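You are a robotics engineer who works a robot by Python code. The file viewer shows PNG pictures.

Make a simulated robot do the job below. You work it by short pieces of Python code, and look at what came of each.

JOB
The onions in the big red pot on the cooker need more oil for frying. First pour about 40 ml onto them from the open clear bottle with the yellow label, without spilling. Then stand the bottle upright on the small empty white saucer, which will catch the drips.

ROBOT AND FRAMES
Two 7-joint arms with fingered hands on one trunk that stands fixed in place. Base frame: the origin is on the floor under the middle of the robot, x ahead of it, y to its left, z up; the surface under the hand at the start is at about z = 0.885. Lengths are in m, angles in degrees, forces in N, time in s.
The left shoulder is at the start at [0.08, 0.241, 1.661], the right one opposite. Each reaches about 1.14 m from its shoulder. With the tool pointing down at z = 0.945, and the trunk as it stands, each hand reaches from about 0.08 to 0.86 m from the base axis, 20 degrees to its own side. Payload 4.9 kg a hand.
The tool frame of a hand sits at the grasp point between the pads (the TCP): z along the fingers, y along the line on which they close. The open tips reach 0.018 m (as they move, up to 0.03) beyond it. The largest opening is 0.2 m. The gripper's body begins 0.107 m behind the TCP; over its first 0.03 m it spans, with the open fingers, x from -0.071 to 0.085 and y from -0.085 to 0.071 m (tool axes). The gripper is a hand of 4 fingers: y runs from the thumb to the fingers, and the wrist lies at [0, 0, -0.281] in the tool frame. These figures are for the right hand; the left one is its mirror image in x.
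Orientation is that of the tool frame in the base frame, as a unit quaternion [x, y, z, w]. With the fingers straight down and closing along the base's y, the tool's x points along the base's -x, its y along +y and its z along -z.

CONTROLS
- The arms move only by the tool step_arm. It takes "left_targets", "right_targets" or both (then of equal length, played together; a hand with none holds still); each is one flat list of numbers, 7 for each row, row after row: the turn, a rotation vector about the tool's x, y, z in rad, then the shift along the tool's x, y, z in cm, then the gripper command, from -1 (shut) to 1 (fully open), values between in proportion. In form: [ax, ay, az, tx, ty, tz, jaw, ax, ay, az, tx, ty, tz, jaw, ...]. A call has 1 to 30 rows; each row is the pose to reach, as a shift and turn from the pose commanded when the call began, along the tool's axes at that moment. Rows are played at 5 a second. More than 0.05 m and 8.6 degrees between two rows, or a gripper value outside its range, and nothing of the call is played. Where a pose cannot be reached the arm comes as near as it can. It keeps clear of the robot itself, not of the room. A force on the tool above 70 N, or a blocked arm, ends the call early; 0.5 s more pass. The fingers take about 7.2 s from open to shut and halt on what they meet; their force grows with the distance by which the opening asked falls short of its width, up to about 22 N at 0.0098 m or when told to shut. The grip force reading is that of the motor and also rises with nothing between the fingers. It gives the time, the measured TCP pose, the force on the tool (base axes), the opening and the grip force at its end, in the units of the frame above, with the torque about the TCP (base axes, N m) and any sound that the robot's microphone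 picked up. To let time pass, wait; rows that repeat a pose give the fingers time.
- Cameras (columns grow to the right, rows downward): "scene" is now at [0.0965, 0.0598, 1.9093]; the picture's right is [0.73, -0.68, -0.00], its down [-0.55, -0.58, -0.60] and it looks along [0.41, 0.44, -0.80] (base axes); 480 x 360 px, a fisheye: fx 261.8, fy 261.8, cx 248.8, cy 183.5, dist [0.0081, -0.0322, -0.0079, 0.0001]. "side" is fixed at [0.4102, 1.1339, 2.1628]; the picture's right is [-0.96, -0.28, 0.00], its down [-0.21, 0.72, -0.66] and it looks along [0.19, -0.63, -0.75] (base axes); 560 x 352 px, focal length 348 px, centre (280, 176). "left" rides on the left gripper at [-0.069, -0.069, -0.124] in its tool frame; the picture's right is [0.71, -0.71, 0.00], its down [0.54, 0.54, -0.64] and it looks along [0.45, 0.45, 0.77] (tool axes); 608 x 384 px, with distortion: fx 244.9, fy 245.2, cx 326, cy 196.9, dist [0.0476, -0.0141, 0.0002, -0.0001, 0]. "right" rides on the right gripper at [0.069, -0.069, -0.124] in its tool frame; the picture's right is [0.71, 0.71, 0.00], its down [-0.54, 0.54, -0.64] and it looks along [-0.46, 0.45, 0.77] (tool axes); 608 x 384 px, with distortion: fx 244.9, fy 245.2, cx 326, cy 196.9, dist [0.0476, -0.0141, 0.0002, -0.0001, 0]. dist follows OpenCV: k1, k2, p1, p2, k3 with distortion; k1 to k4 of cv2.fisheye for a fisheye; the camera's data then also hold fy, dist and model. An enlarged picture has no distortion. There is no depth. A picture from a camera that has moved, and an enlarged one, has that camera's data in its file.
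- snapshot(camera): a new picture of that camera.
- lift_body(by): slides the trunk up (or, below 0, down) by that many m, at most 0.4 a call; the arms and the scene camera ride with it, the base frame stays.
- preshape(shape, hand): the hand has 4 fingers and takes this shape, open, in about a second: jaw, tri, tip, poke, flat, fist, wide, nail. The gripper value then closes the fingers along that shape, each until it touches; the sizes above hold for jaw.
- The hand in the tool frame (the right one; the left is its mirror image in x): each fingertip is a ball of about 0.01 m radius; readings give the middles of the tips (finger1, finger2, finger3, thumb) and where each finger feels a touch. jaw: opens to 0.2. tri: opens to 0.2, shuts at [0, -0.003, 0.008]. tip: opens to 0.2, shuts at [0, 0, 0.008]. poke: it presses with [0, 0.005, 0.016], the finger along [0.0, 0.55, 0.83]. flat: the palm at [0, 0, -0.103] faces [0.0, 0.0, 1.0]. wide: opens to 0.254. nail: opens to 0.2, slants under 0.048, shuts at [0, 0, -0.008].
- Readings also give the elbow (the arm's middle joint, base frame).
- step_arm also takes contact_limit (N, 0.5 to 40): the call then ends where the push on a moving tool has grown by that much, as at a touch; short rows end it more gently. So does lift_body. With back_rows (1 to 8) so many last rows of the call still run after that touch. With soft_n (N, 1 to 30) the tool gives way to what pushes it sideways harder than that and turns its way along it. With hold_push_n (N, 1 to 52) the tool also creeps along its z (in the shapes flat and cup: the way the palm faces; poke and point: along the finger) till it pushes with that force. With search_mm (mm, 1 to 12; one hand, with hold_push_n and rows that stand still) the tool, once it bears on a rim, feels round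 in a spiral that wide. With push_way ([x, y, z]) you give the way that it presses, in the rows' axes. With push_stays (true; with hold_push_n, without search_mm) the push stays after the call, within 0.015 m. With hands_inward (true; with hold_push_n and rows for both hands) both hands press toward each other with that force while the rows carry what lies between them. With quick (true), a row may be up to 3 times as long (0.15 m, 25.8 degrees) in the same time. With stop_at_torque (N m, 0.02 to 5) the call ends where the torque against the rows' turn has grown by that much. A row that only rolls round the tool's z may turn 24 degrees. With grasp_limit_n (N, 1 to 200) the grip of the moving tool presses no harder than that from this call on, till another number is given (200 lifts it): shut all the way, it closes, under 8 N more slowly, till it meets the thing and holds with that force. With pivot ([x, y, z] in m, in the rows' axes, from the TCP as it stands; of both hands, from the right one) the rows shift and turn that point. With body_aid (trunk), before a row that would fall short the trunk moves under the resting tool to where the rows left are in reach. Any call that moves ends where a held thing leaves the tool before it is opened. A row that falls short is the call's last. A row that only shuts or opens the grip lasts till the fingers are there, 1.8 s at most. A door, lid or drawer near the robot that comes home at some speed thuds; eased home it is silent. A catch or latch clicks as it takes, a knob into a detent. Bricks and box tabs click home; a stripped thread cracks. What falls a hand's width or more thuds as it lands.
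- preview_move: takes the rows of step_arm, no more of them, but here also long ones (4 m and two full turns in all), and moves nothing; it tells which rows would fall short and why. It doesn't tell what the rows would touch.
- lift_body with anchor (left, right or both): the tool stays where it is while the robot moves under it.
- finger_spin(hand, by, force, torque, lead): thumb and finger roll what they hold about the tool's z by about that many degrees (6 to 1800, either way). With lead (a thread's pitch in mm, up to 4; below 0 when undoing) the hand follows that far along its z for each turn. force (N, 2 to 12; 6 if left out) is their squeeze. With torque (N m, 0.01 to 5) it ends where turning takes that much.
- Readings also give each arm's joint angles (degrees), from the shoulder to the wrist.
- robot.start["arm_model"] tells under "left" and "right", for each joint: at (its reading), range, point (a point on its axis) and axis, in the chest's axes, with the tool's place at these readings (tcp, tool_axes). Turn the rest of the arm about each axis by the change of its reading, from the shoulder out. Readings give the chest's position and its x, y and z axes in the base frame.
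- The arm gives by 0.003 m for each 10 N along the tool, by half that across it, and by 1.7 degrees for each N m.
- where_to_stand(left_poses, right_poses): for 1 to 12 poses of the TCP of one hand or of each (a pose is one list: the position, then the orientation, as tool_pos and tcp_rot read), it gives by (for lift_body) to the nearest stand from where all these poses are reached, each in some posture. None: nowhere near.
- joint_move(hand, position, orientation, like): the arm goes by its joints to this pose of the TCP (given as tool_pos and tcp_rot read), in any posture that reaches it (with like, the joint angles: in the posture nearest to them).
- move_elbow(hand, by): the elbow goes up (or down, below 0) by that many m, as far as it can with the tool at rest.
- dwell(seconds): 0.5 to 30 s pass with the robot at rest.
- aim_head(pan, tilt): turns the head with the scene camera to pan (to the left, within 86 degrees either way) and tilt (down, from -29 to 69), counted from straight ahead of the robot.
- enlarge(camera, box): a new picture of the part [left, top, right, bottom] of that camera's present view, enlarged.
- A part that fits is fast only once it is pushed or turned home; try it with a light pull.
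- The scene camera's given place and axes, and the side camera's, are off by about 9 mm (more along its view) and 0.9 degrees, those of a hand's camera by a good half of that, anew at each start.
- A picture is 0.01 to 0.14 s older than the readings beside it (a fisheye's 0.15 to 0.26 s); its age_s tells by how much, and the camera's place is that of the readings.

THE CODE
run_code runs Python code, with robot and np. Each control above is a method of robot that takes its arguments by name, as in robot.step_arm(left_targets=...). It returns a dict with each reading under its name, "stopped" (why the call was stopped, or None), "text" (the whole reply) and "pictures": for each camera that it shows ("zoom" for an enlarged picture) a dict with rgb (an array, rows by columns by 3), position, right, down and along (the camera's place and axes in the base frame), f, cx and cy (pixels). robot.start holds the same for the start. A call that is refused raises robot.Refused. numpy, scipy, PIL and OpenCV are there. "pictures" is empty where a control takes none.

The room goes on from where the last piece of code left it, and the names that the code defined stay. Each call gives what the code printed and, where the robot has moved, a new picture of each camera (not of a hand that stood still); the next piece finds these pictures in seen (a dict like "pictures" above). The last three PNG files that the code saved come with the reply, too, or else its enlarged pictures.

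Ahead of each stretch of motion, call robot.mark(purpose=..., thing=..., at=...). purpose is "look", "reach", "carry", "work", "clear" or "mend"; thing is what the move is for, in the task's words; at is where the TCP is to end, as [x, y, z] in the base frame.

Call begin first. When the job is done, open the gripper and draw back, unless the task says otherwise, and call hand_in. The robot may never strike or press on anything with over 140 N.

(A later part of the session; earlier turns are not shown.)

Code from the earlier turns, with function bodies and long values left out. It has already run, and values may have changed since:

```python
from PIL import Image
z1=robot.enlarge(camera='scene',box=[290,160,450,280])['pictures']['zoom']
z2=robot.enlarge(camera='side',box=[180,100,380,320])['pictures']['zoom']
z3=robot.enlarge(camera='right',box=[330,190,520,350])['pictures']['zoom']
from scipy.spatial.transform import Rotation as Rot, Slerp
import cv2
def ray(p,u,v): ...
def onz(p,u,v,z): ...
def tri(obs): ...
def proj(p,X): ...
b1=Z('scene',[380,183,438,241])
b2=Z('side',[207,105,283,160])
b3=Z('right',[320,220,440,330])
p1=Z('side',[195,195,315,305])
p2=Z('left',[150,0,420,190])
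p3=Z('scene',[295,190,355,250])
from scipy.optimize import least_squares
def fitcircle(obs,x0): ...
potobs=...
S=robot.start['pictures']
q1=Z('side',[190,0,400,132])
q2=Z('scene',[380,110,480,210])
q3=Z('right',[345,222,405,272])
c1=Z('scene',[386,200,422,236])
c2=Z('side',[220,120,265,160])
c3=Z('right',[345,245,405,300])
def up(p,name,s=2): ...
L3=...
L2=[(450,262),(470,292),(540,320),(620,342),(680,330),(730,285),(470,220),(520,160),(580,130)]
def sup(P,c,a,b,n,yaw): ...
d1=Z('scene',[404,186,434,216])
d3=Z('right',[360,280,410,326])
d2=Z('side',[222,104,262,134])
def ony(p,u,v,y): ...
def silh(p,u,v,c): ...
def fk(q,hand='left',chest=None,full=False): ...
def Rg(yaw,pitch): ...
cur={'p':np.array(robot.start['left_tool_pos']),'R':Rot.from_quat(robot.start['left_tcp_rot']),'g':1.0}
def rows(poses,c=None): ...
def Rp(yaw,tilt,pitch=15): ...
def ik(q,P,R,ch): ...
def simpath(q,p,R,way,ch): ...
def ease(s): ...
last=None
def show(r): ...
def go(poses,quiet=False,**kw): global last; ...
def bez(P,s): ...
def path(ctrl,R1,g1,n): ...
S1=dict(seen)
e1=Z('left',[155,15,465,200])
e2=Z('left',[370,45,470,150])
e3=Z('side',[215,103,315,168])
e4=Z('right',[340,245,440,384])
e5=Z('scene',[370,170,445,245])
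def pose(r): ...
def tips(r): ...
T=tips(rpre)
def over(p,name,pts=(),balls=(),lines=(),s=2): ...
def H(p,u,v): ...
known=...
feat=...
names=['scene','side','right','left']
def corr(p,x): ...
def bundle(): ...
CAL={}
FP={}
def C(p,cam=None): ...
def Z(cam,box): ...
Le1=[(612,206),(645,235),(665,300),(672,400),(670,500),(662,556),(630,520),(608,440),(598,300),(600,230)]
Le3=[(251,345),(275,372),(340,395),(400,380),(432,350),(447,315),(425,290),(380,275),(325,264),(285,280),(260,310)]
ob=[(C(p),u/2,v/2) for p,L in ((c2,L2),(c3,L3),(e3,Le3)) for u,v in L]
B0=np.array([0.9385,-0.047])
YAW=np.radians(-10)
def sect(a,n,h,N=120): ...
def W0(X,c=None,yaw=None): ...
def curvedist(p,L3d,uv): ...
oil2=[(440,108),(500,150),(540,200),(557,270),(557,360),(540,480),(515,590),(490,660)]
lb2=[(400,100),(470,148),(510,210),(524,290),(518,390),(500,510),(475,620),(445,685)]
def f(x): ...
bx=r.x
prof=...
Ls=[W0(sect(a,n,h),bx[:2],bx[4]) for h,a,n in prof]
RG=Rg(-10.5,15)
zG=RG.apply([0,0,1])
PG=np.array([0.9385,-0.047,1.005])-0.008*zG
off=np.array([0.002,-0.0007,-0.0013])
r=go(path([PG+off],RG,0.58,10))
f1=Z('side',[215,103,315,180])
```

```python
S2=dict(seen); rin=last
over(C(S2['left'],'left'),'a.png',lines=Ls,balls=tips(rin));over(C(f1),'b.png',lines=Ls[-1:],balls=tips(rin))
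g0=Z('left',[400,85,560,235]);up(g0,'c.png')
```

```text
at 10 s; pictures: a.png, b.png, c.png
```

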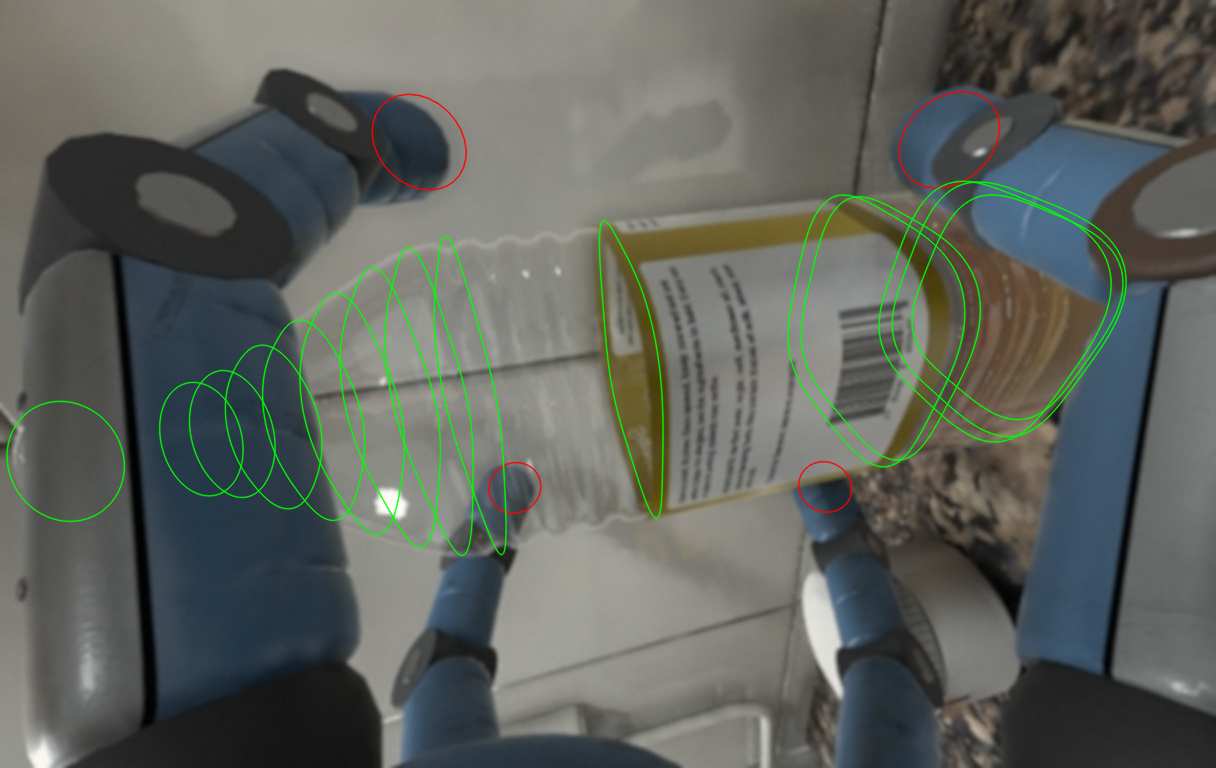

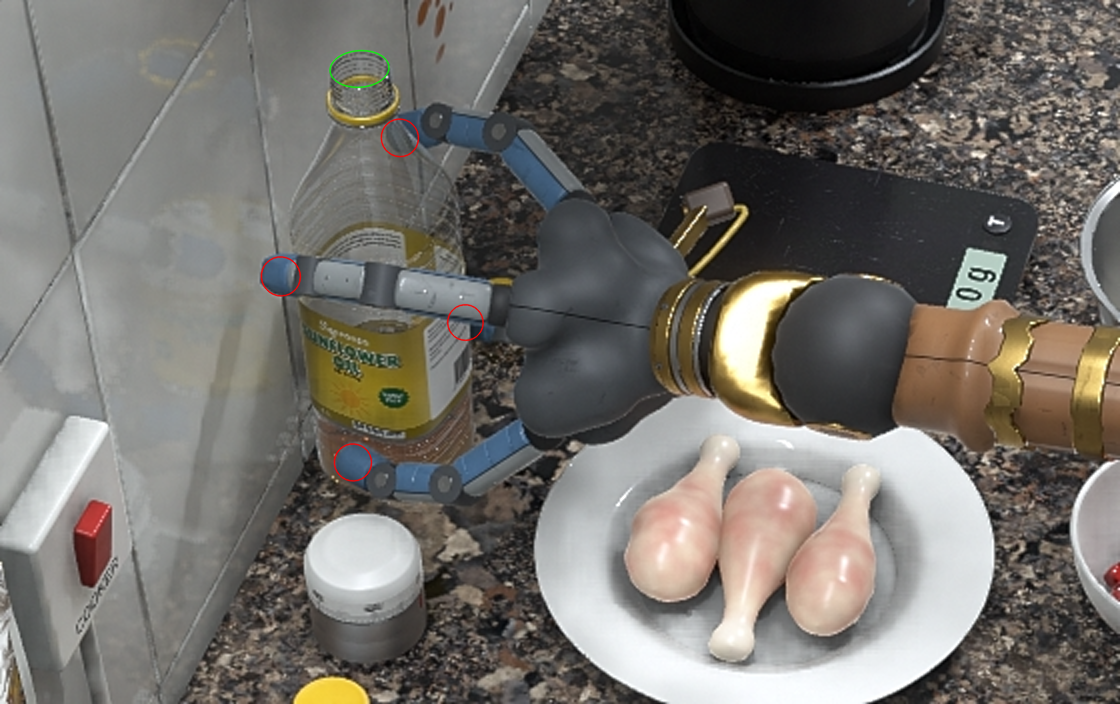

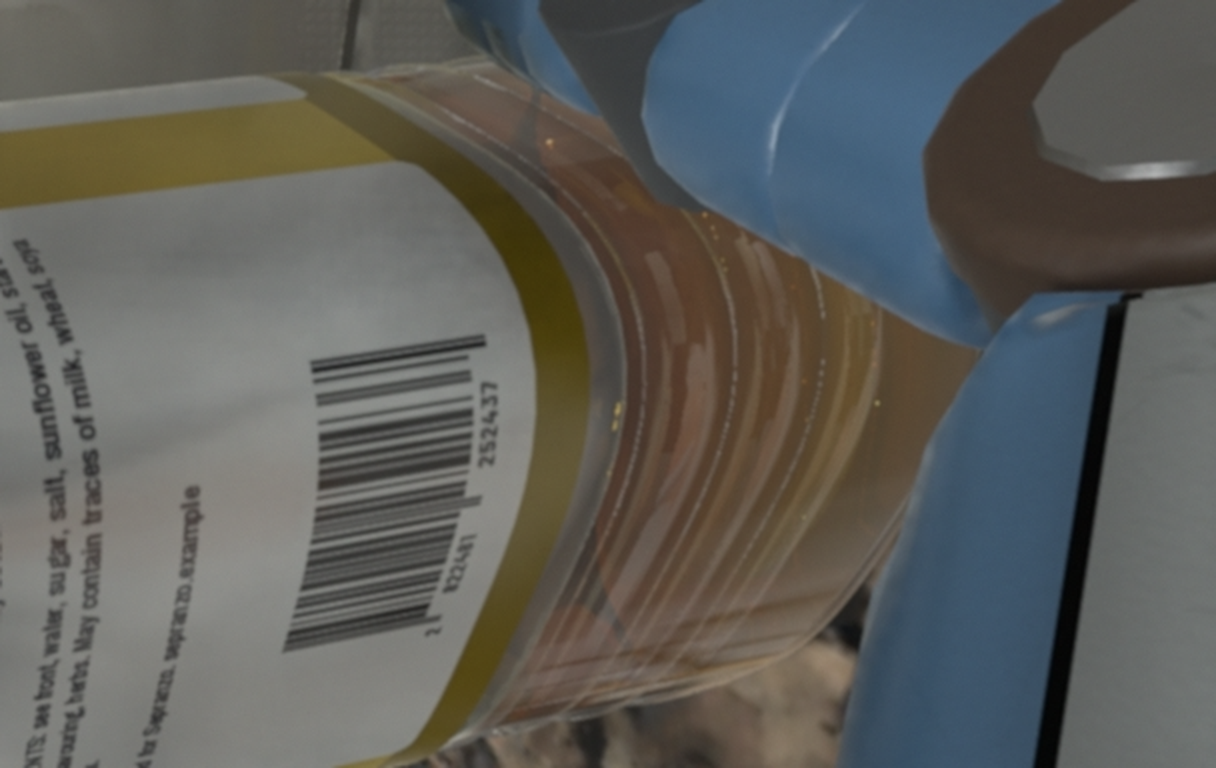

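```python
r=go([(cur['p'],cur['R'],-1.0)]*2,grasp_limit_n=15); rgr=r
print(r['text']);print(tips(r))
f1=Z('side',[215,103,315,180]);g1=robot.snapshot(camera='left')['pictures']['left']
over(C(g1,'left'),'a.png',lines=Ls,balls=tips(r));over(C(f1),'b.png',lines=Ls[-1:]+Ls[:1],balls=tips(r))
```

```text
{'stopped': None, 'time_s': 13.6, 'left_tool_pos': [0.9332, -0.0453, 1.0061], 'left_tcp_rot': [0.368, 0.703, 0.182, 0.581], 'left_wrist_force': [0.6, 0.0, -0.3], 'left_mean force': [0.1, 0.09, 0.06], 'left_torque': [0.02, 0.01, -0.01], 'left_gripper_width': 0.1055, 'left_grasp_force': 15.0, 'left_shape': 'jaw', 'left_fingertips': [[-0.0618, -0.0025, 0.0072], [0.0045, 0.058, 0.0067], [0.0587, 0.0018, 0.0066], [0.0003, -0.0641, 0.009]], 'left_touch': [[-0.056, 0.0008, 0.0077], [-0.0008, 0.0529, 0.0067], [0.0547, -0.0035, 0.009], [0.0052, -0.0595, 0.0081]], 'left_joint angles': [-51.1, 31.2, 53.8, 59.4, 13.1, -6.2, 6.0], 'left_elbow': [0.2652, 0.0631, 1.1921], "left joints allow a turn about the tool's z of": [360.0, -280.0], 'chest position': [0.0075, -0.0013, 1.5594]}
err [0.0003 0.001  0.0003] [ 0.0234 -0.0015  0.2563]
time_s: 13.6
left_tool_pos: [0.9332, -0.0453, 1.0061]
left_tcp_rot: [0.368, 0.703, 0.182, 0.581]
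left_wrist_force: [0.6, 0.0, -0.3]
left_mean force: [0.1, 0.09, 0.06]
left_torque: [0.02, 0.01, -0.01]
left_gripper_width: 0.1055
left_grasp_force: 15.0
left_shape: jaw
left_fingertips: [[-0.0618, -0.0025, 0.0072], [0.0045, 0.058, 0.0067], [0.0587, 0.0018, 0.0066], [0.0003, -0.0641, 0.009]]
left_touch: [[-0.056, 0.0008, 0.0077], [-0.0008, 0.0529, 0.0067], [0.0547, -0.0035, 0.009], [0.0052, -0.0595, 0.0081]]
left_joint angles: [-51.1, 31.2, 53.8, 59.4, 13.1, -6.2, 6.0]
left_elbow: [0.2652, 0.0631, 1.1921]
right_tool_pos: [0.6706, -0.5252, 1.2112]
right_tcp_rot: [0.0, 1.0, 0.001, -0.001]
right_wrist_force: [-0.2, -0.6, 0.5]
right_mean force: [-0.09, 0.02, 0.1]
right_torque: [-0.02, 0.01, 0.0]
right_gripper_width: 0.1998
right_grasp_force: 0.1
right_shape: jaw
right_fingertips: [[0.1091, -0.0003, 0.0087], [0.0002, 0.1086, 0.0083], [-0.1088, 0.0006, 0.0084], [0.0002, -0.1101, 0.0079]]
right_joint angles: [-18.8, 83.8, 91.8, 93.2, 96.4, 88.5, 15.4]
right_elbow: [0.5148, -0.1372, 1.5125]
left joints allow a turn about the tool's z of: [360.0, -280.0]
trunk travel left (down, up): [-0.579, 0.261]
chest position: [0.0075, -0.0013, 1.5594]
chest axes: [[1.0, 0.0, -0.0053], [0.0, 1.0, 0.0014], [0.0053, -0.0014, 1.0]]
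head pan, tilt: [46.9, 52.9]
[[ 0.9426 -0.0932  1.0447]
 [ 0.9571 -0.0047  1.0409]
 [ 0.9368 -0.0025  0.9655]
 [ 0.9221 -0.0891  0.9598]]
at 14 s; pictures: scene, left, side, a.png, b.png
```

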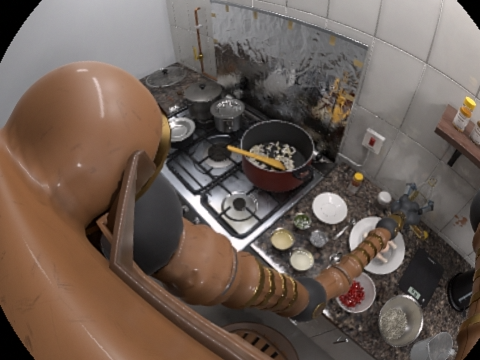

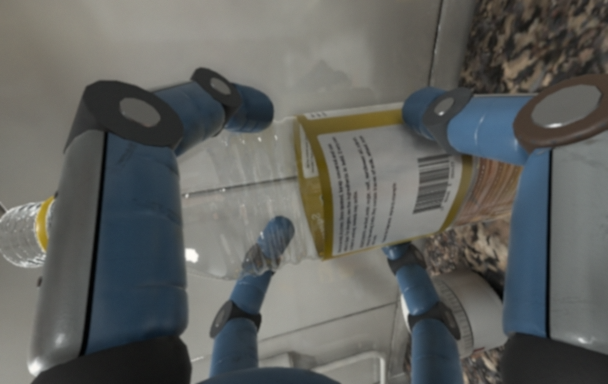

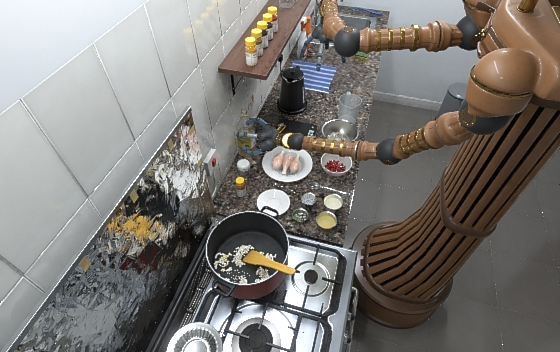

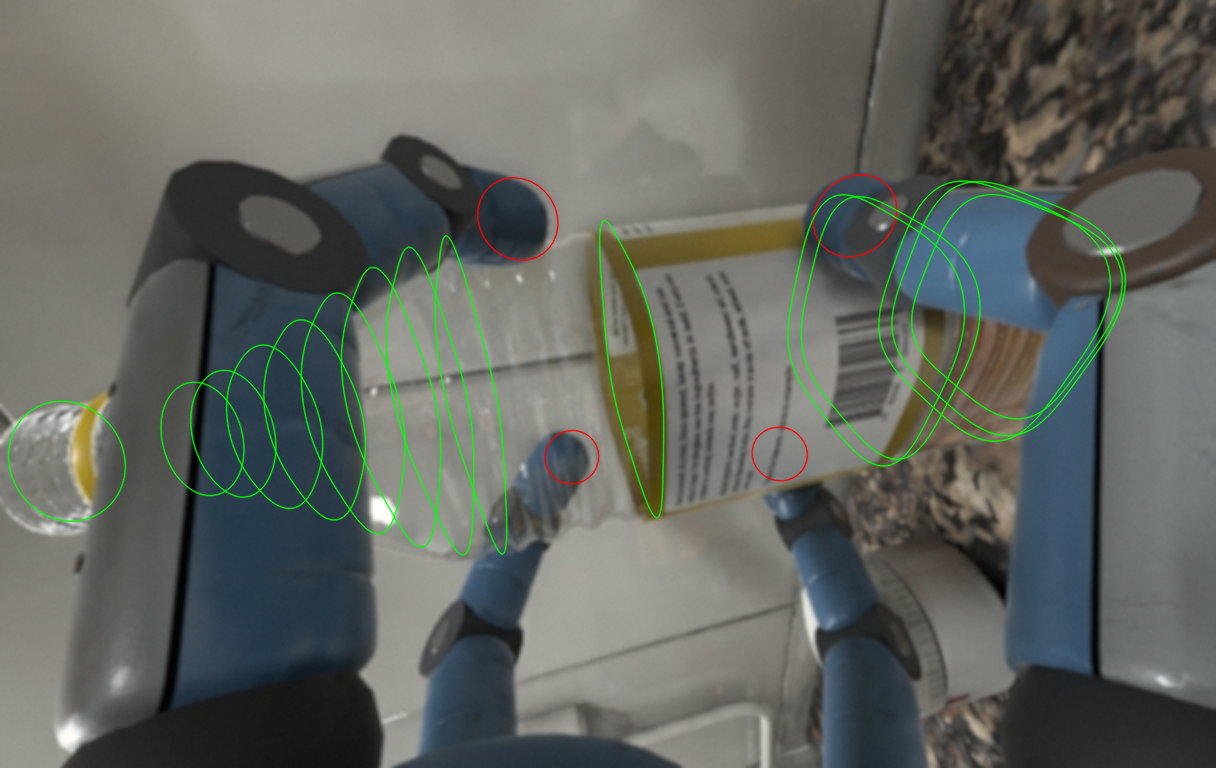

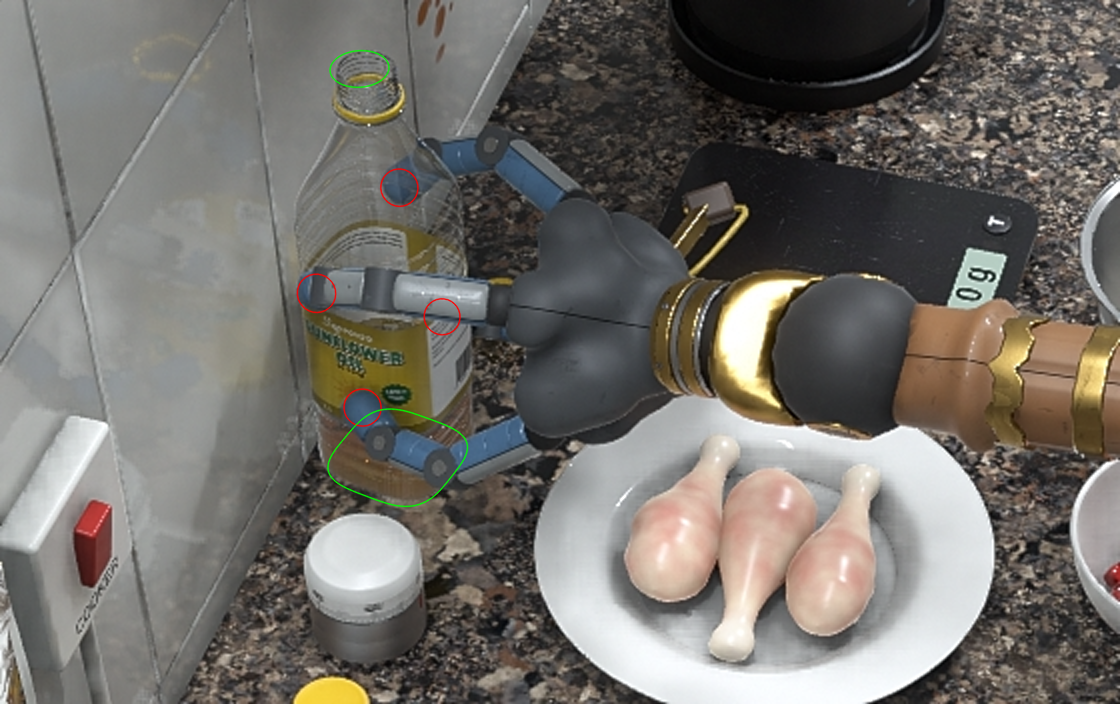

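```python
p4=Z('scene',[222,108,324,200]); p5=Z('side',[195,200,310,305])
print(fitcircle([(C(p),u,v) for p,u,v in potobs],[0.7,0.5,1.05,0.14]))
def ortho(p,x0,x1,y0,y1,z,res=0.0005):
    xs=np.arange(x1,x0,-res);ys=np.arange(y1,y0,-res);X,Y=np.meshgrid(xs,ys,indexing='ij')
    uv=proj(p,np.stack([X.ravel(),Y.ravel(),np.full(X.size,z)],1)).astype(np.float32)-0.5
    im=cv2.remap(np.ascontiguousarray(p['rgb']),uv[:,0].reshape(X.shape),uv[:,1].reshape(X.shape),cv2.INTER_CUBIC)
    for x in np.arange(np.ceil(x0*20)/20,x1,0.05):
        i=int((x1-x)/res);cv2.line(im,(0,i),(im.shape[1],i),(0,160,160),1);cv2.putText(im,'%.2f'%x,(2,i-2),0,0.4,(255,255,0))
    for y in np.arange(np.ceil(y0*20)/20,y1,0.05):
        j=int((y1-y)/res);cv2.line(im,(j,0),(j,im.shape[0]),(0,160,160),1);cv2.putText(im,'%.2f'%y,(j+2,12),0,0.4,(255,255,0))
    return im
Image.fromarray(np.hstack([ortho(C(p5),0.53,0.89,0.33,0.72,0.905,0.0006),ortho(C(p2),0.53,0.89,0.33,0.72,0.905,0.0006)])).save('a.png')
Image.fromarray(np.hstack([ortho(C(p5),0.48,0.89,0.33,0.72,1.04,0.0006),ortho(C(p4),0.48,0.89,0.33,0.72,1.04,0.0006)])).save('b.png')
up(p4,'c.png')
PR=np.array([(0.001,0.034,3.2),(0.006,0.038,3.2),(0.012,0.0388,3.2),(0.18,0.0388,3.2),(0.19,0.037,3.1),(0.2,0.0333,2.9),(0.21,0.029,2.7),(0.22,0.0243,2.5),(0.23,0.020,2.3),(0.24,0.0157,2.1),(0.247,0.0138,2),(0.273,0.0138,2)])
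def voxels(PR,d=0.001):
    g=np.arange(-0.042,0.042,d)+d/2; hh=np.arange(PR[0,0],PR[-1,0],d)+d/2; out=[]
    X,Y=np.meshgrid(g,g)
    for h in hh:
        a=np.interp(h,PR[:,0],PR[:,1]);n=np.interp(h,PR[:,0],PR[:,2]);m=abs(X/a)**n+abs(Y/a)**n<1
        out.append(np.stack([X[m],Y[m],np.full(m.sum(),h)],1))
    return np.vstack(out)
VX=voxels(PR)
def volbelow(nrm,d): return np.clip((d-VX@nrm)/0.001+0.5,0,1).sum()*1e-3
print('cap',len(VX)*1e-3,'V0',volbelow(np.array([0,0,1.]),0.0507))
def ret(t):
    t=np.radians(t);n=np.array([0,-np.sin(t),np.cos(t)]);return volbelow(n,n@[0,0.0138,0.273])
print([(t,round(ret(t))) for t in (80,85,88,89,90,91,92,93,94,95,96,97,98,100)])
```

```text
(array([0.7111, 0.5483, 1.0407, 0.1503]), array([-0.0015,  0.0007,  0.0011, -0.001 , -0.0001, -0.0034,  0.0001,  0.0018, -0.0004, -0.0003,  0.0006, -0.001 ,  0.0004, -0.0003,  0.0008,  0.0009, -0.0003,
       -0.0009,  0.0004,  0.    ,  0.0013,  0.0011]))
cap 1164.656 V0 264.3204
[(80, 816), (85, 576), (88, 430), (89, 382), (90, 334), (91, 287), (92, 241), (93, 196), (94, 153), (95, 113), (96, 81), (97, 58), (98, 41), (100, 20)]
at 14 s; pictures: a.png, b.png, c.png
```

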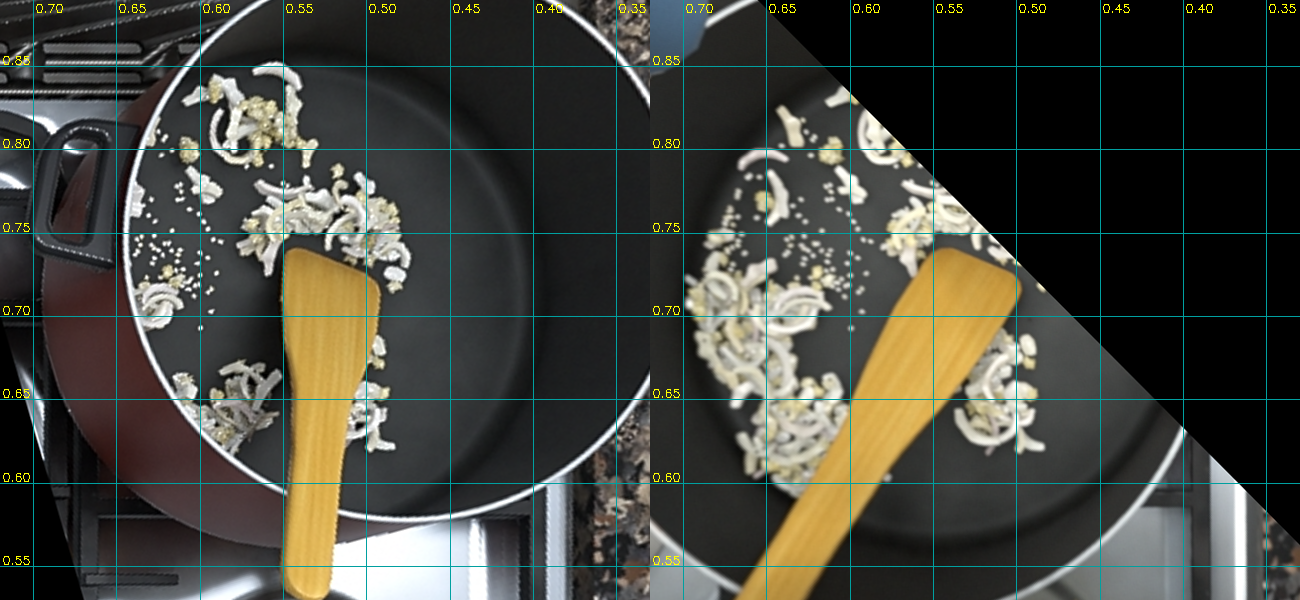

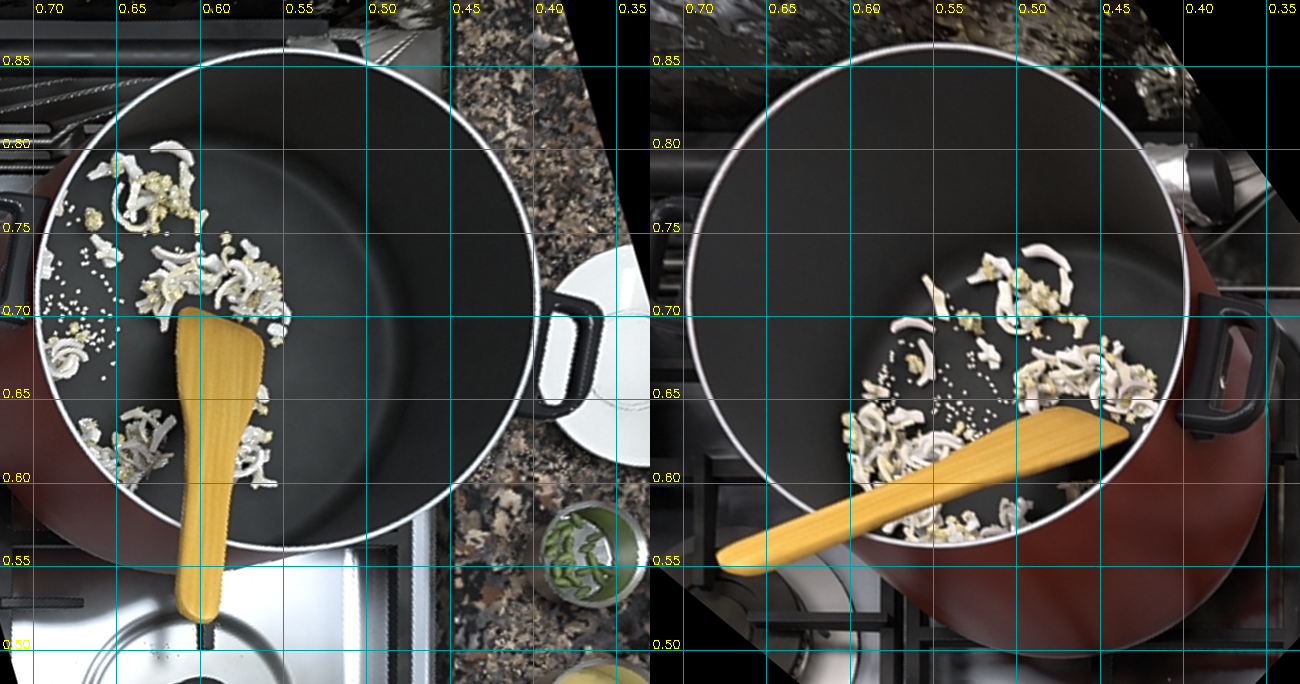

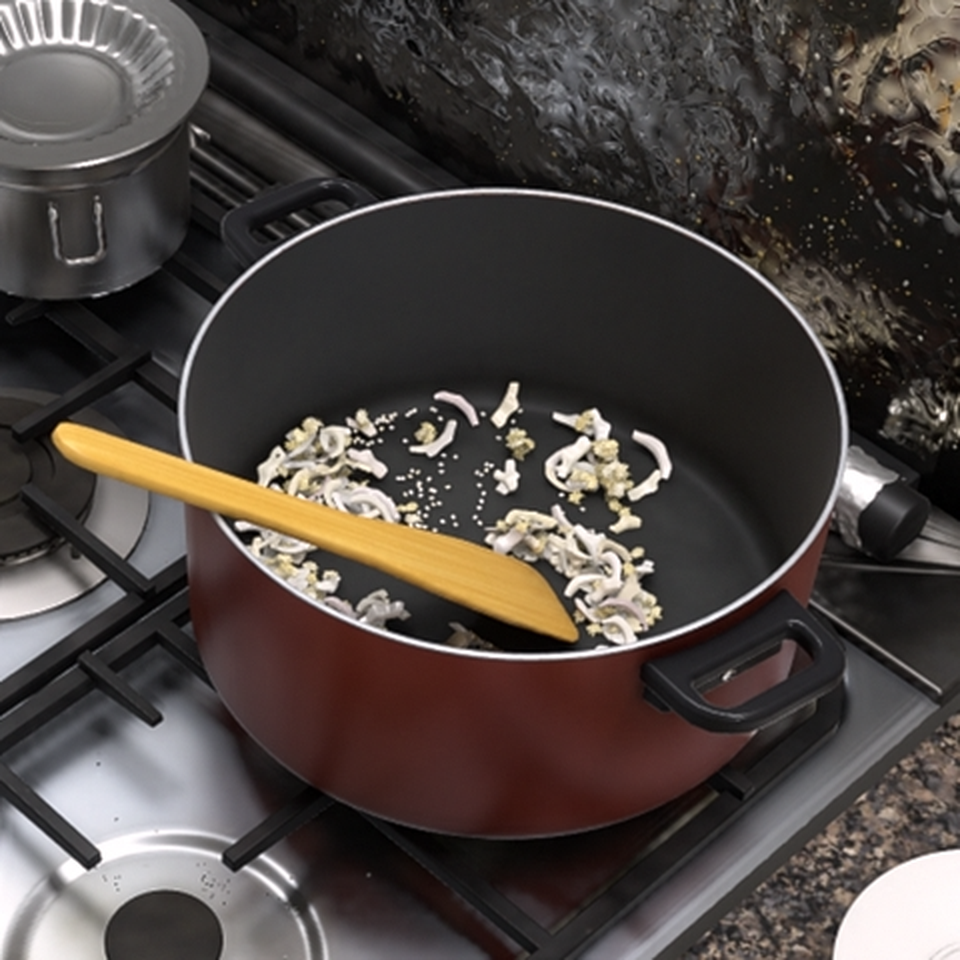

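```python
P1=np.array([0.80,0.09,1.125])
robot.mark(purpose='carry',thing='open clear bottle with the yellow label',at=[0.755,0.353,1.14])
r=go(path([cur['p']+[-0.012,0.002,0.085],cur['p']+[-0.09,0.03,0.11],P1],Rg(-6,15),-1.0,14)); rup=r
g2=robot.snapshot(camera='left')['pictures']['left'];g2['cam']='left'
h1=Z('left',[400,95,550,245]);h2=Z('side',[225,100,345,185]);h3=Z('scene',[345,140,425,220])
up(h1,'a.png');up(h2,'b.png');up(h3,'c.png')
```

```text
{'stopped': None, 'time_s': 17.4, 'left_tool_pos': [0.7986, 0.0897, 1.1258], 'left_tcp_rot': [0.341, 0.716, 0.201, 0.575], 'left_wrist_force': [-0.6, -0.4, -2.3], 'left_torque': [0.0, 0.04, -0.02], 'left_gripper_width': 0.1055, 'left_grasp_force': 15.1, 'left_shape': 'jaw', 'left_fingertips': [[-0.0612, -0.0033, 0.0066], [0.0033, 0.0579, 0.007], [0.0588, 0.0007, 0.0064], [0.0003, -0.0641, 0.009]], 'left_touch': [[-0.057, 0.0024, 0.0065], [-0.0014, 0.0531, 0.0065], [0.0542, -0.0026, 0.0088], [0.0056, -0.0592, 0.0092]], 'left_joint angles': [-91.8, 21.7, 94.3, 105.8, 5.4, -31.3, 17.4], 'left_elbow': [0.117, 0.0742, 1.1458], "left joints allow a turn about the tool's z of": [230.0, -150.0], 'chest position': [0.0069, -0.0015, 1.5599]}
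err [-0.0014 -0.0003  0.0008] [-0.2609 -0.0257 -0.13  ]
at 17 s; pictures: scene, left, side, a.png, b.png, c.png
```

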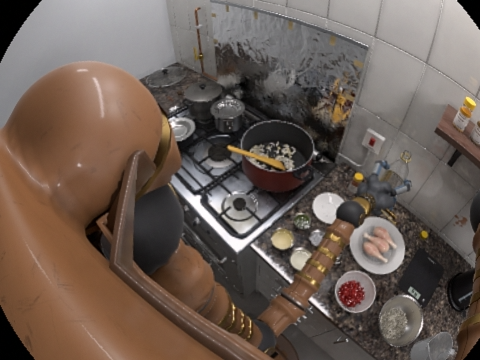

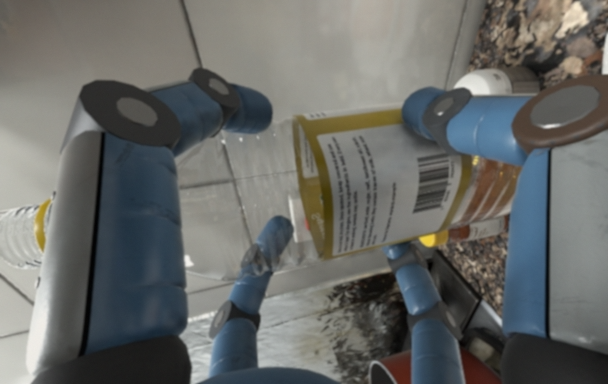

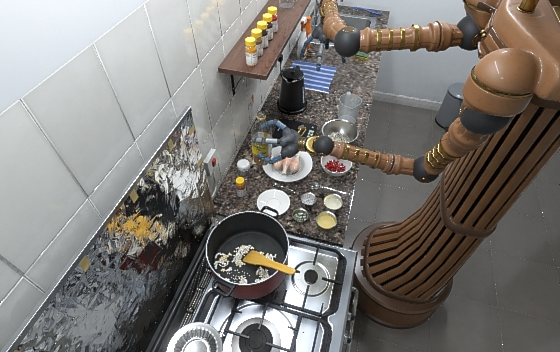

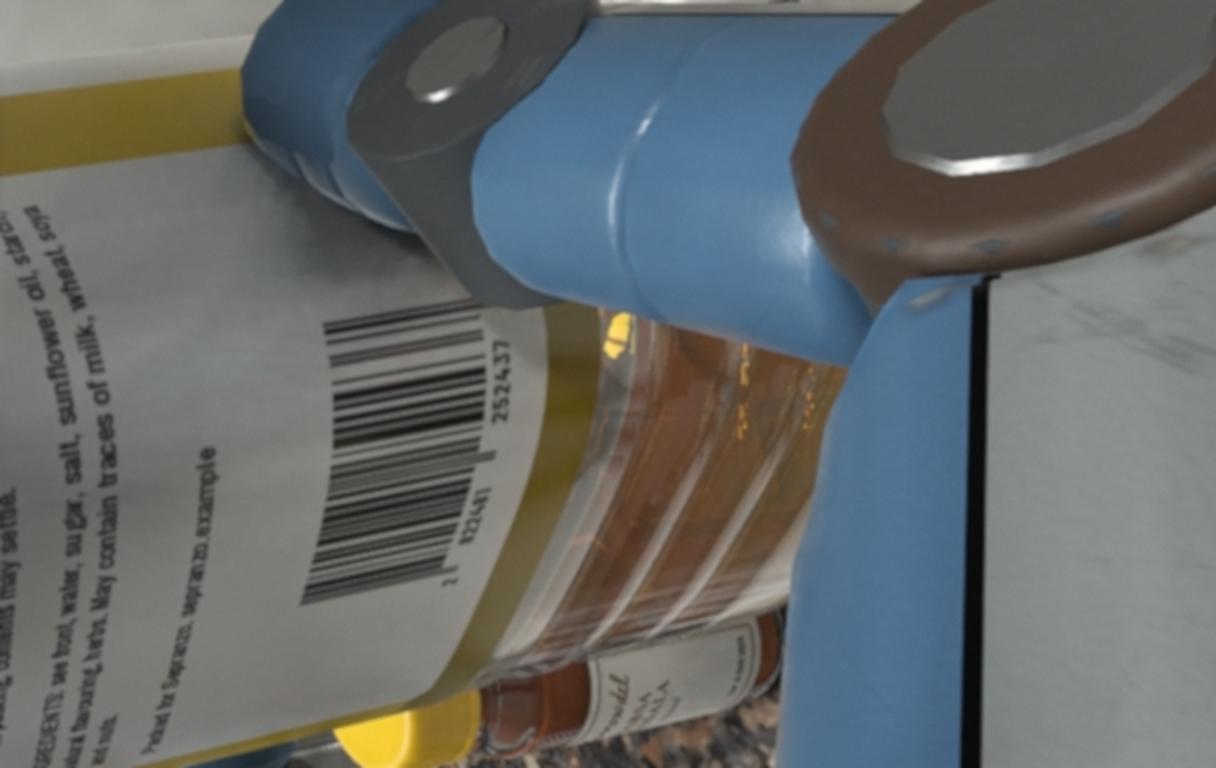

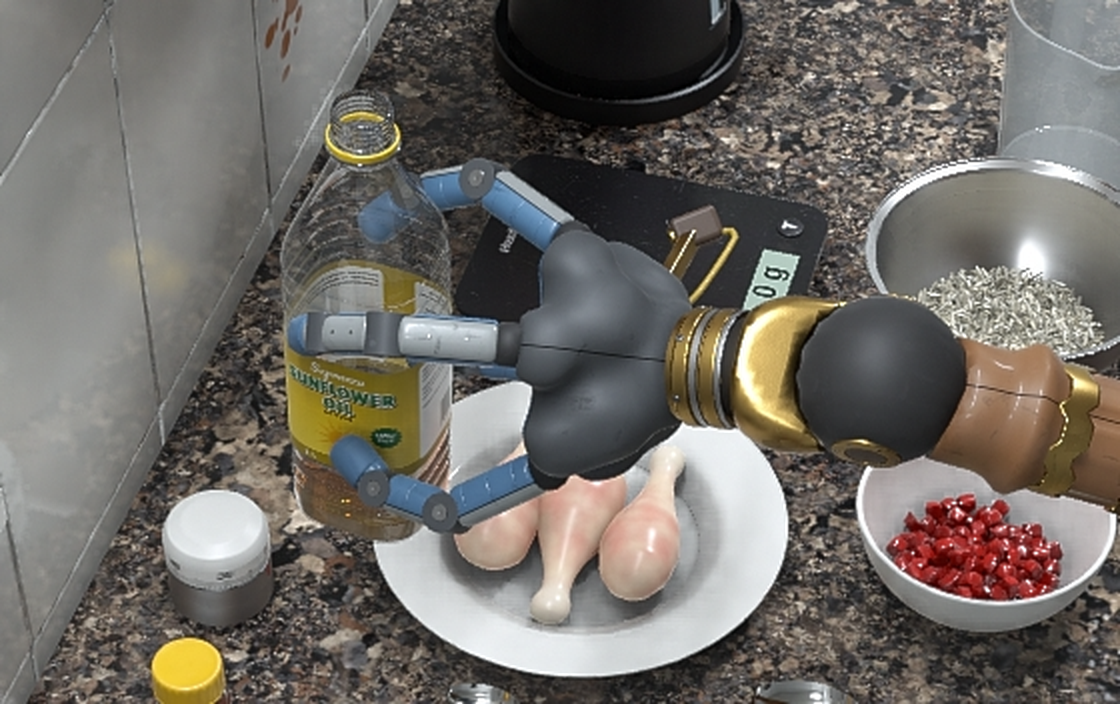

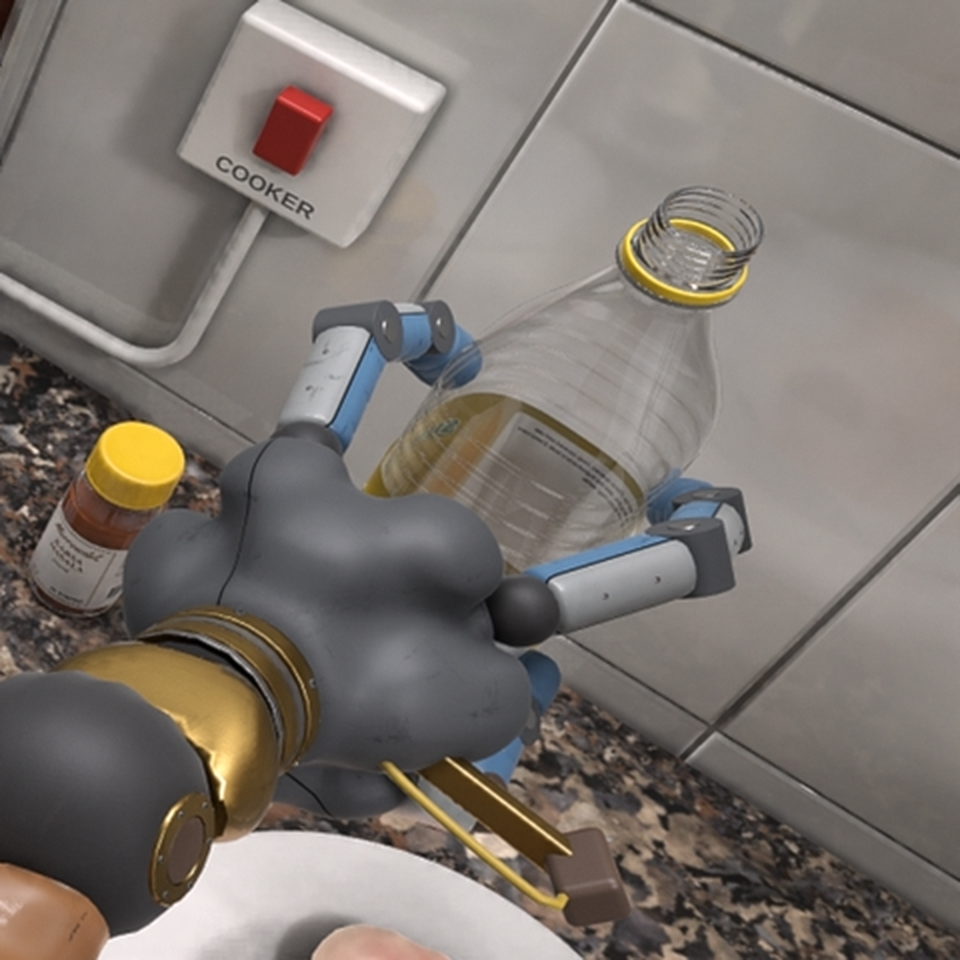

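```python
ringw,e=tri([H(C(h2),363,138),H(C(h3),684,261)]);print(ringw,e)
pin,Rin=pose(rin); pu,Ru=pose(rup)
RB0=Rot.from_euler('z',bx[4]); OB0=np.r_[bx[:2],0.885]
Rtb=Rin.inv()*RB0; otb=Rin.inv().apply(OB0-pin)     # bottle in tool frame before closing
ringb=np.array([0,0,FP['ring'][2]-0.885])
print('ring shift in bottle frame',Rtb.inv().apply(Ru.inv().apply(ringw-pu)-otb)-ringb)
from scipy.optimize import brentq
def onbottle(p,u,v,O,R,a=0.0403,n=3.15):
    o,d=ray(p,u,v);o=R.inv().apply(o-O);d=R.inv().apply(d)
    ts=np.arange(0.02,2,0.001);X=o+ts[:,None]*d;F=abs(X[:,0]/a)**n+abs(X[:,1]/a)**n-1
    i=np.argmax(F<0)
    if i==0: return None
    t=ts[i-1]+0.001*F[i-1]/(F[i-1]-F[i]);return o+t*d
bpts=[onbottle(C(g0),u/2,v/2,OB0,RB0) for u,v in [(311,360),(284,652),(484,335),(460,614)]];print(np.array(bpts))
def fitpose(r,obs,ringw):
    p,R=pose(r)
    def T(x): return p+R.apply(otb+Rtb.apply(x[:3]+np.array([0,0,0.12])-Rot.from_rotvec(x[3:]).apply([0,0,0.12]))),R*Rtb*Rot.from_rotvec(x[3:])
    def f(x):
        O,RR=T(x);o=list((O+RR.apply(ringb)-ringw)/0.001)+list(x[:3]/0.002)+list(x[3:]/0.03)
        for X,(pp,u,v) in obs:
            oo,d=ray(pp,u,v);o+=list(np.cross(O+RR.apply(X)-oo,d)/0.0002)
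        return o
    s=least_squares(f,np.zeros(6));print(s.x[:3],np.degrees(s.x[3:]),s.cost);return T(s.x)
O,RR=fitpose(rup,list(zip(bpts,[H(C(h1),*a) for a in [(323,322),(301,605),(476,298),(455,566)]])),ringw)
print('axis',RR.apply([0,0,1]))
Rtb1=Ru.inv()*RR; otb1=Ru.inv().apply(O-pu)
def Rb(yaw,tilt): return Rot.from_euler('z',yaw,degrees=True)*Rot.from_euler('x',-tilt,degrees=True)
LIPB=np.array([0,0.0138,0.273])
def tcp_for(Xb,Xw,yaw,tilt):
    R=Rb(yaw,tilt)*Rtb1.inv(); return np.array(Xw)-R.apply(otb1+Rtb1.apply(Xb)),R
LIP=np.array([0.762,0.508,1.118])
for t in (70,80,85,92,95): print(t,tcp_for(LIPB,LIP,0,t)[0])
Pq,Rq=tcp_for(LIPB,LIP+[0,0,0.022],0,82)
ps=path([[0.77,0.25,1.16],Pq+[0,-0.02,0.02],Pq],Rq,-1.0,24)
kn=np.array([[0.09,0,-0.045],[0,0.09,-0.045],[0.049,0.049,-0.12],[0.075,0,-0.11],[0,0.075,-0.11]])
for p,R,g in ps[1::2]:
    pts=np.vstack([p+R.apply(kn),p+R.apply(otb1+Rtb1.apply(np.vstack([sect(a,n,h,16) for h,a,n in prof])))])
    dr=np.maximum(np.linalg.norm(pts[:,:2]-[0.711,0.548],axis=1)-0.195,0);dz=np.maximum(pts[:,2]-1.041,0)
    print(p,round(np.degrees(np.arccos((R*Rtb1).apply([0,0,1])[2]))),'lip',p+R.apply(otb1+Rtb1.apply(LIPB)),'clear',np.hypot(dr,dz).min().round(3),pts[:,2].min().round(3))
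print(robot.preview_move(left_targets=rows(ps+[(*tcp_for(LIPB,LIP,0,100),-1.0)]))['text'])
```

```text
[0.8011 0.0894 1.2616] [np.float64(0.0008302140837139667), np.float64(0.0008302140837141289)]
ring shift in bottle frame [-0.003   0.0001  0.0014]
[[-0.0324 -0.0323  0.0898]
 [-0.0403 -0.0021  0.0894]
 [-0.0325 -0.0322  0.0714]
 [-0.0403 -0.0024  0.0686]]
[ 0.0032  0.0044 -0.0007] [ 1.8644 -3.1842  1.2459] 15.218570413165585
axis [-0.058  -0.0212  0.9981]
70 [0.7534 0.3605 1.0825]
80 [0.7534 0.3566 1.1087]
85 [0.7534 0.3564 1.1219]
92 [0.7534 0.358  1.1404]
95 [0.7534 0.3594 1.1482]
[0.7982 0.0994 1.127 ] 3 lip [0.8   0.116 1.278] clear 0.19 1.003
[0.7936 0.1243 1.1321] 5 lip [0.7962 0.1529 1.2813] clear 0.17 1.007
[0.7869 0.1596 1.1386] 12 lip [0.7909 0.2059 1.2833] clear 0.142 1.011
[0.7794 0.1997 1.1448] 20 lip [0.7848 0.2671 1.2808] clear 0.113 1.017
[0.772  0.2397 1.1492] 30 lip [0.7787 0.3292 1.2717] clear 0.086 1.024
[0.7654 0.2757 1.1511] 40 lip [0.7733 0.3858 1.2555] clear 0.066 1.033
[0.7603 0.3052 1.1505] 51 lip [0.7689 0.4323 1.2334] clear 0.052 1.043
[0.7567 0.3273 1.1479] 60 lip [0.7657 0.4666 1.2079] clear 0.045 1.054
[0.7546 0.3421 1.1441] 69 lip [0.7637 0.4888 1.1824] clear 0.043 1.063
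[0.7537 0.3508 1.1402] 76 lip [0.7626 0.5011 1.1606] clear 0.037 1.067
[0.7534 0.3551 1.1371] 80 lip [0.7621 0.5066 1.1455] clear 0.031 1.067
[0.7534 0.3564 1.136 ] 82 lip [0.762 0.508 1.14 ] clear 0.029 1.067
every row is in reach
left fingertips at the last pose, as now bent (base frame): [[0.772, 0.407, 1.198], [0.772, 0.387, 1.112], [0.747, 0.313, 1.128], [0.746, 0.327, 1.214]]
at 17 s; pictures: scene, side
```

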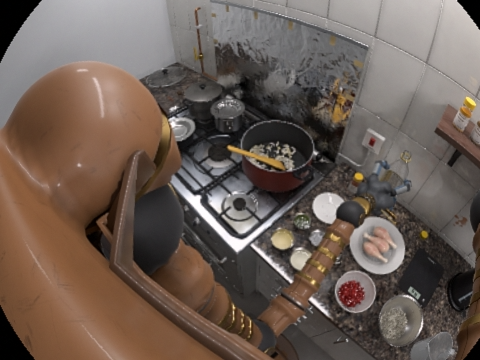

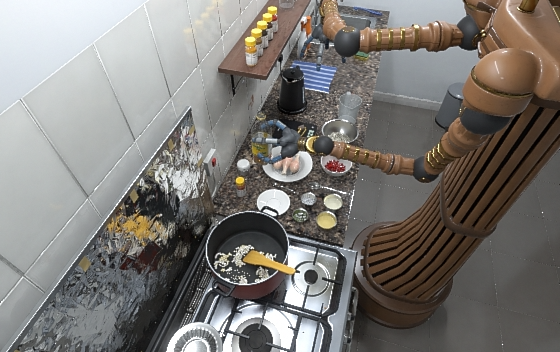

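```python
from scipy.ndimage import map_coordinates, gaussian_filter
def surf(th,h,a=0.0403,n=3.15):
    rr=a/(abs(np.cos(th))**n+abs(np.sin(th))**n)**(1/n);return np.stack([rr*np.cos(th),rr*np.sin(th),h],-1)
TH,HH=np.meshgrid(np.radians(np.linspace(160,245,170)),np.linspace(0.055,0.137,200),indexing='ij')
GS=surf(TH,HH).reshape(-1,3)
def samp(p,X,ch=None):
    uv=proj(p,X)-0.5;im=p['rgb'].astype(float);im=im.mean(2) if ch is None else im[...,ch]
    return map_coordinates(im,[uv[:,1],uv[:,0]],order=1,mode='nearest')
def tex(p,O,R,s=1):
    I=np.log(samp(p,O+R.apply(GS)).reshape(TH.shape)+10);return gaussian_filter(I,s)-gaussian_filter(I,4*s+4)
MASK=(HH>0.058)&(HH<0.134)&~((HH<0.098)&(TH>np.radians(222)))
def fitpose2(r,pic,ringw,ref,x0=None,sig=0.001):
    p,R=pose(r)
    def T(x): return p+R.apply(otb+Rtb.apply(x[:3]+np.array([0,0,0.12])-Rot.from_rotvec(x[3:]).apply([0,0,0.12]))),R*Rtb*Rot.from_rotvec(x[3:])
    x=np.zeros(6) if x0 is None else x0
    for s in (5,2,1):
        I0=tex(*ref,s)[MASK];I0=I0/I0.std()
        def f(x):
            O,RR=T(x);I=tex(pic,O,RR,s)[MASK];I=I/I.std()
            return np.r_[(I-I0)*0.15,(O+RR.apply(ringb)-ringw)/sig,x[:3]/0.003,x[3:]/0.03]
        so=least_squares(f,x,x_scale=[1e-3]*3+[1e-2]*3,max_nfev=15);x=so.x
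    print(x[:3],np.degrees(x[3:]),so.cost,'ring res',so.fun[-9:-6]);return T(x)+(x,)
REF=(C(S2['left'],'left'),OB0,RB0)
O,RR,xh=fitpose2(rup,C(g2),ringw,REF);print('axis',RR.apply([0,0,1]))
Lb=[sect(a,n,h) for h,a,n in prof]
over(C(h2),'a.png',lines=[O+RR.apply(L) for L in (Lb[0],Lb[4],Lb[5],Lb[-1])])
up((np.clip(np.hstack([tex(*REF)*MASK,tex(C(g2),O,RR)*MASK])*300+128,0,255)).astype(np.uint8),'b.png',3)
```

```text
[0.0011 0.001  0.0003] [-0.2993 -1.3459 -0.8456] 46.34015414503105 ring res [ 1.0505  1.5125 -1.1484]
axis [-0.022   0.0134  0.9997]
at 17 s; pictures: a.png, b.png
```

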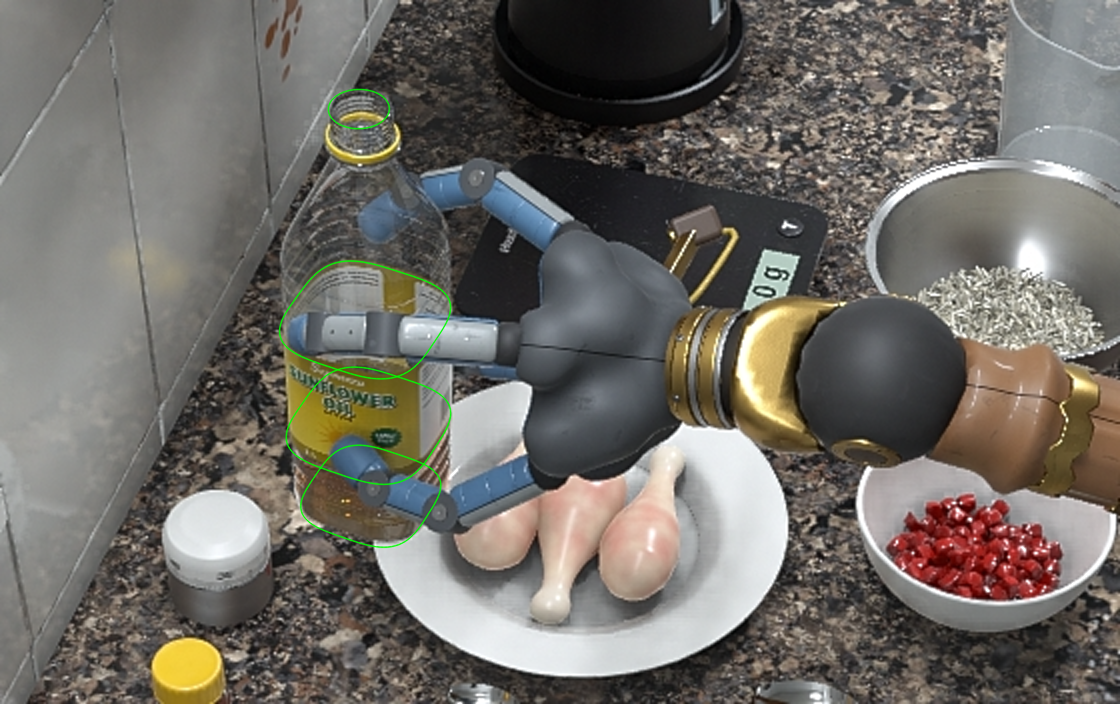

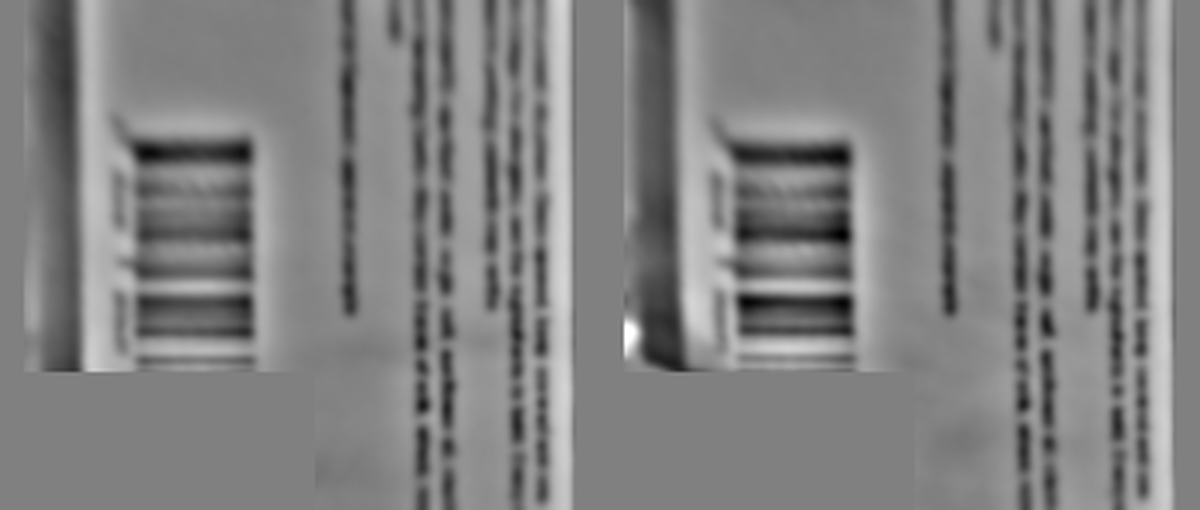

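```python
Rtb1=Ru.inv()*RR; otb1=Ru.inv().apply(O-pu); UP0=(O,RR)
LIP=np.array([0.762,0.508,1.112])
Pq,Rq=tcp_for(LIPB,LIP+[0,0,0.025],0,82)
ps=path([[0.77,0.25,1.16],Pq+[0,-0.02,0.02],Pq],Rq,-1.0,24)
robot.mark(purpose='carry',thing='open clear bottle with the yellow label',at=[float(x) for x in Pq])
r=go(ps); r82=r
def zat(cam,X,w,h):
    u,v=proj(C(S1[cam],cam),np.array(X))[0];return Z(cam,[u-w/2,v-h/2,u+w/2,v+h/2])
def snap(cam):
    p=robot.snapshot(camera=cam)['pictures'][cam];p['cam']=cam;return p
k1=zat('side',[0.76,0.42,1.08],110,90);k2=zat('scene',[0.76,0.38,1.13],85,85);k3=snap('left')
up(k1,'a.png');up(k2,'b.png');up(k3,'c.png')
```

```text
{'stopped': None, 'time_s': 23.4, 'left_tool_pos': [0.7546, 0.3553, 1.1293], 'left_tcp_rot': [-0.136, 0.718, -0.307, 0.61], 'left_wrist_force': [-0.5, -0.8, -3.5], 'left_torque': [0.09, -0.02, 0.01], 'left_gripper_width': 0.1051, 'left_grasp_force': 15.1, 'left_shape': 'jaw', 'left_fingertips': [[-0.0613, -0.0022, 0.0073], [0.0033, 0.0579, 0.007], [0.0585, 0.0025, 0.0078], [0.0005, -0.0638, 0.0074]], 'left_touch': [[-0.0567, 0.0022, 0.0069], [-0.0024, 0.0533, 0.0069], [0.0534, -0.0026, 0.0081], [0.0048, -0.0587, 0.0084]], 'left_joint angles': [-75.2, 5.9, 105.9, 102.3, 70.2, -49.8, 54.4], 'left_elbow': [0.1281, 0.2152, 1.1152], "left joints allow a turn about the tool's z of": [220.0, -190.0], 'chest position': [0.0071, 0.0008, 1.5608]}
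err [-0.0009 -0.0001 -0.0004] [-0.0357  0.2195 -0.0394]
at 23 s; pictures: scene, left, side, a.png, b.png, c.png
```

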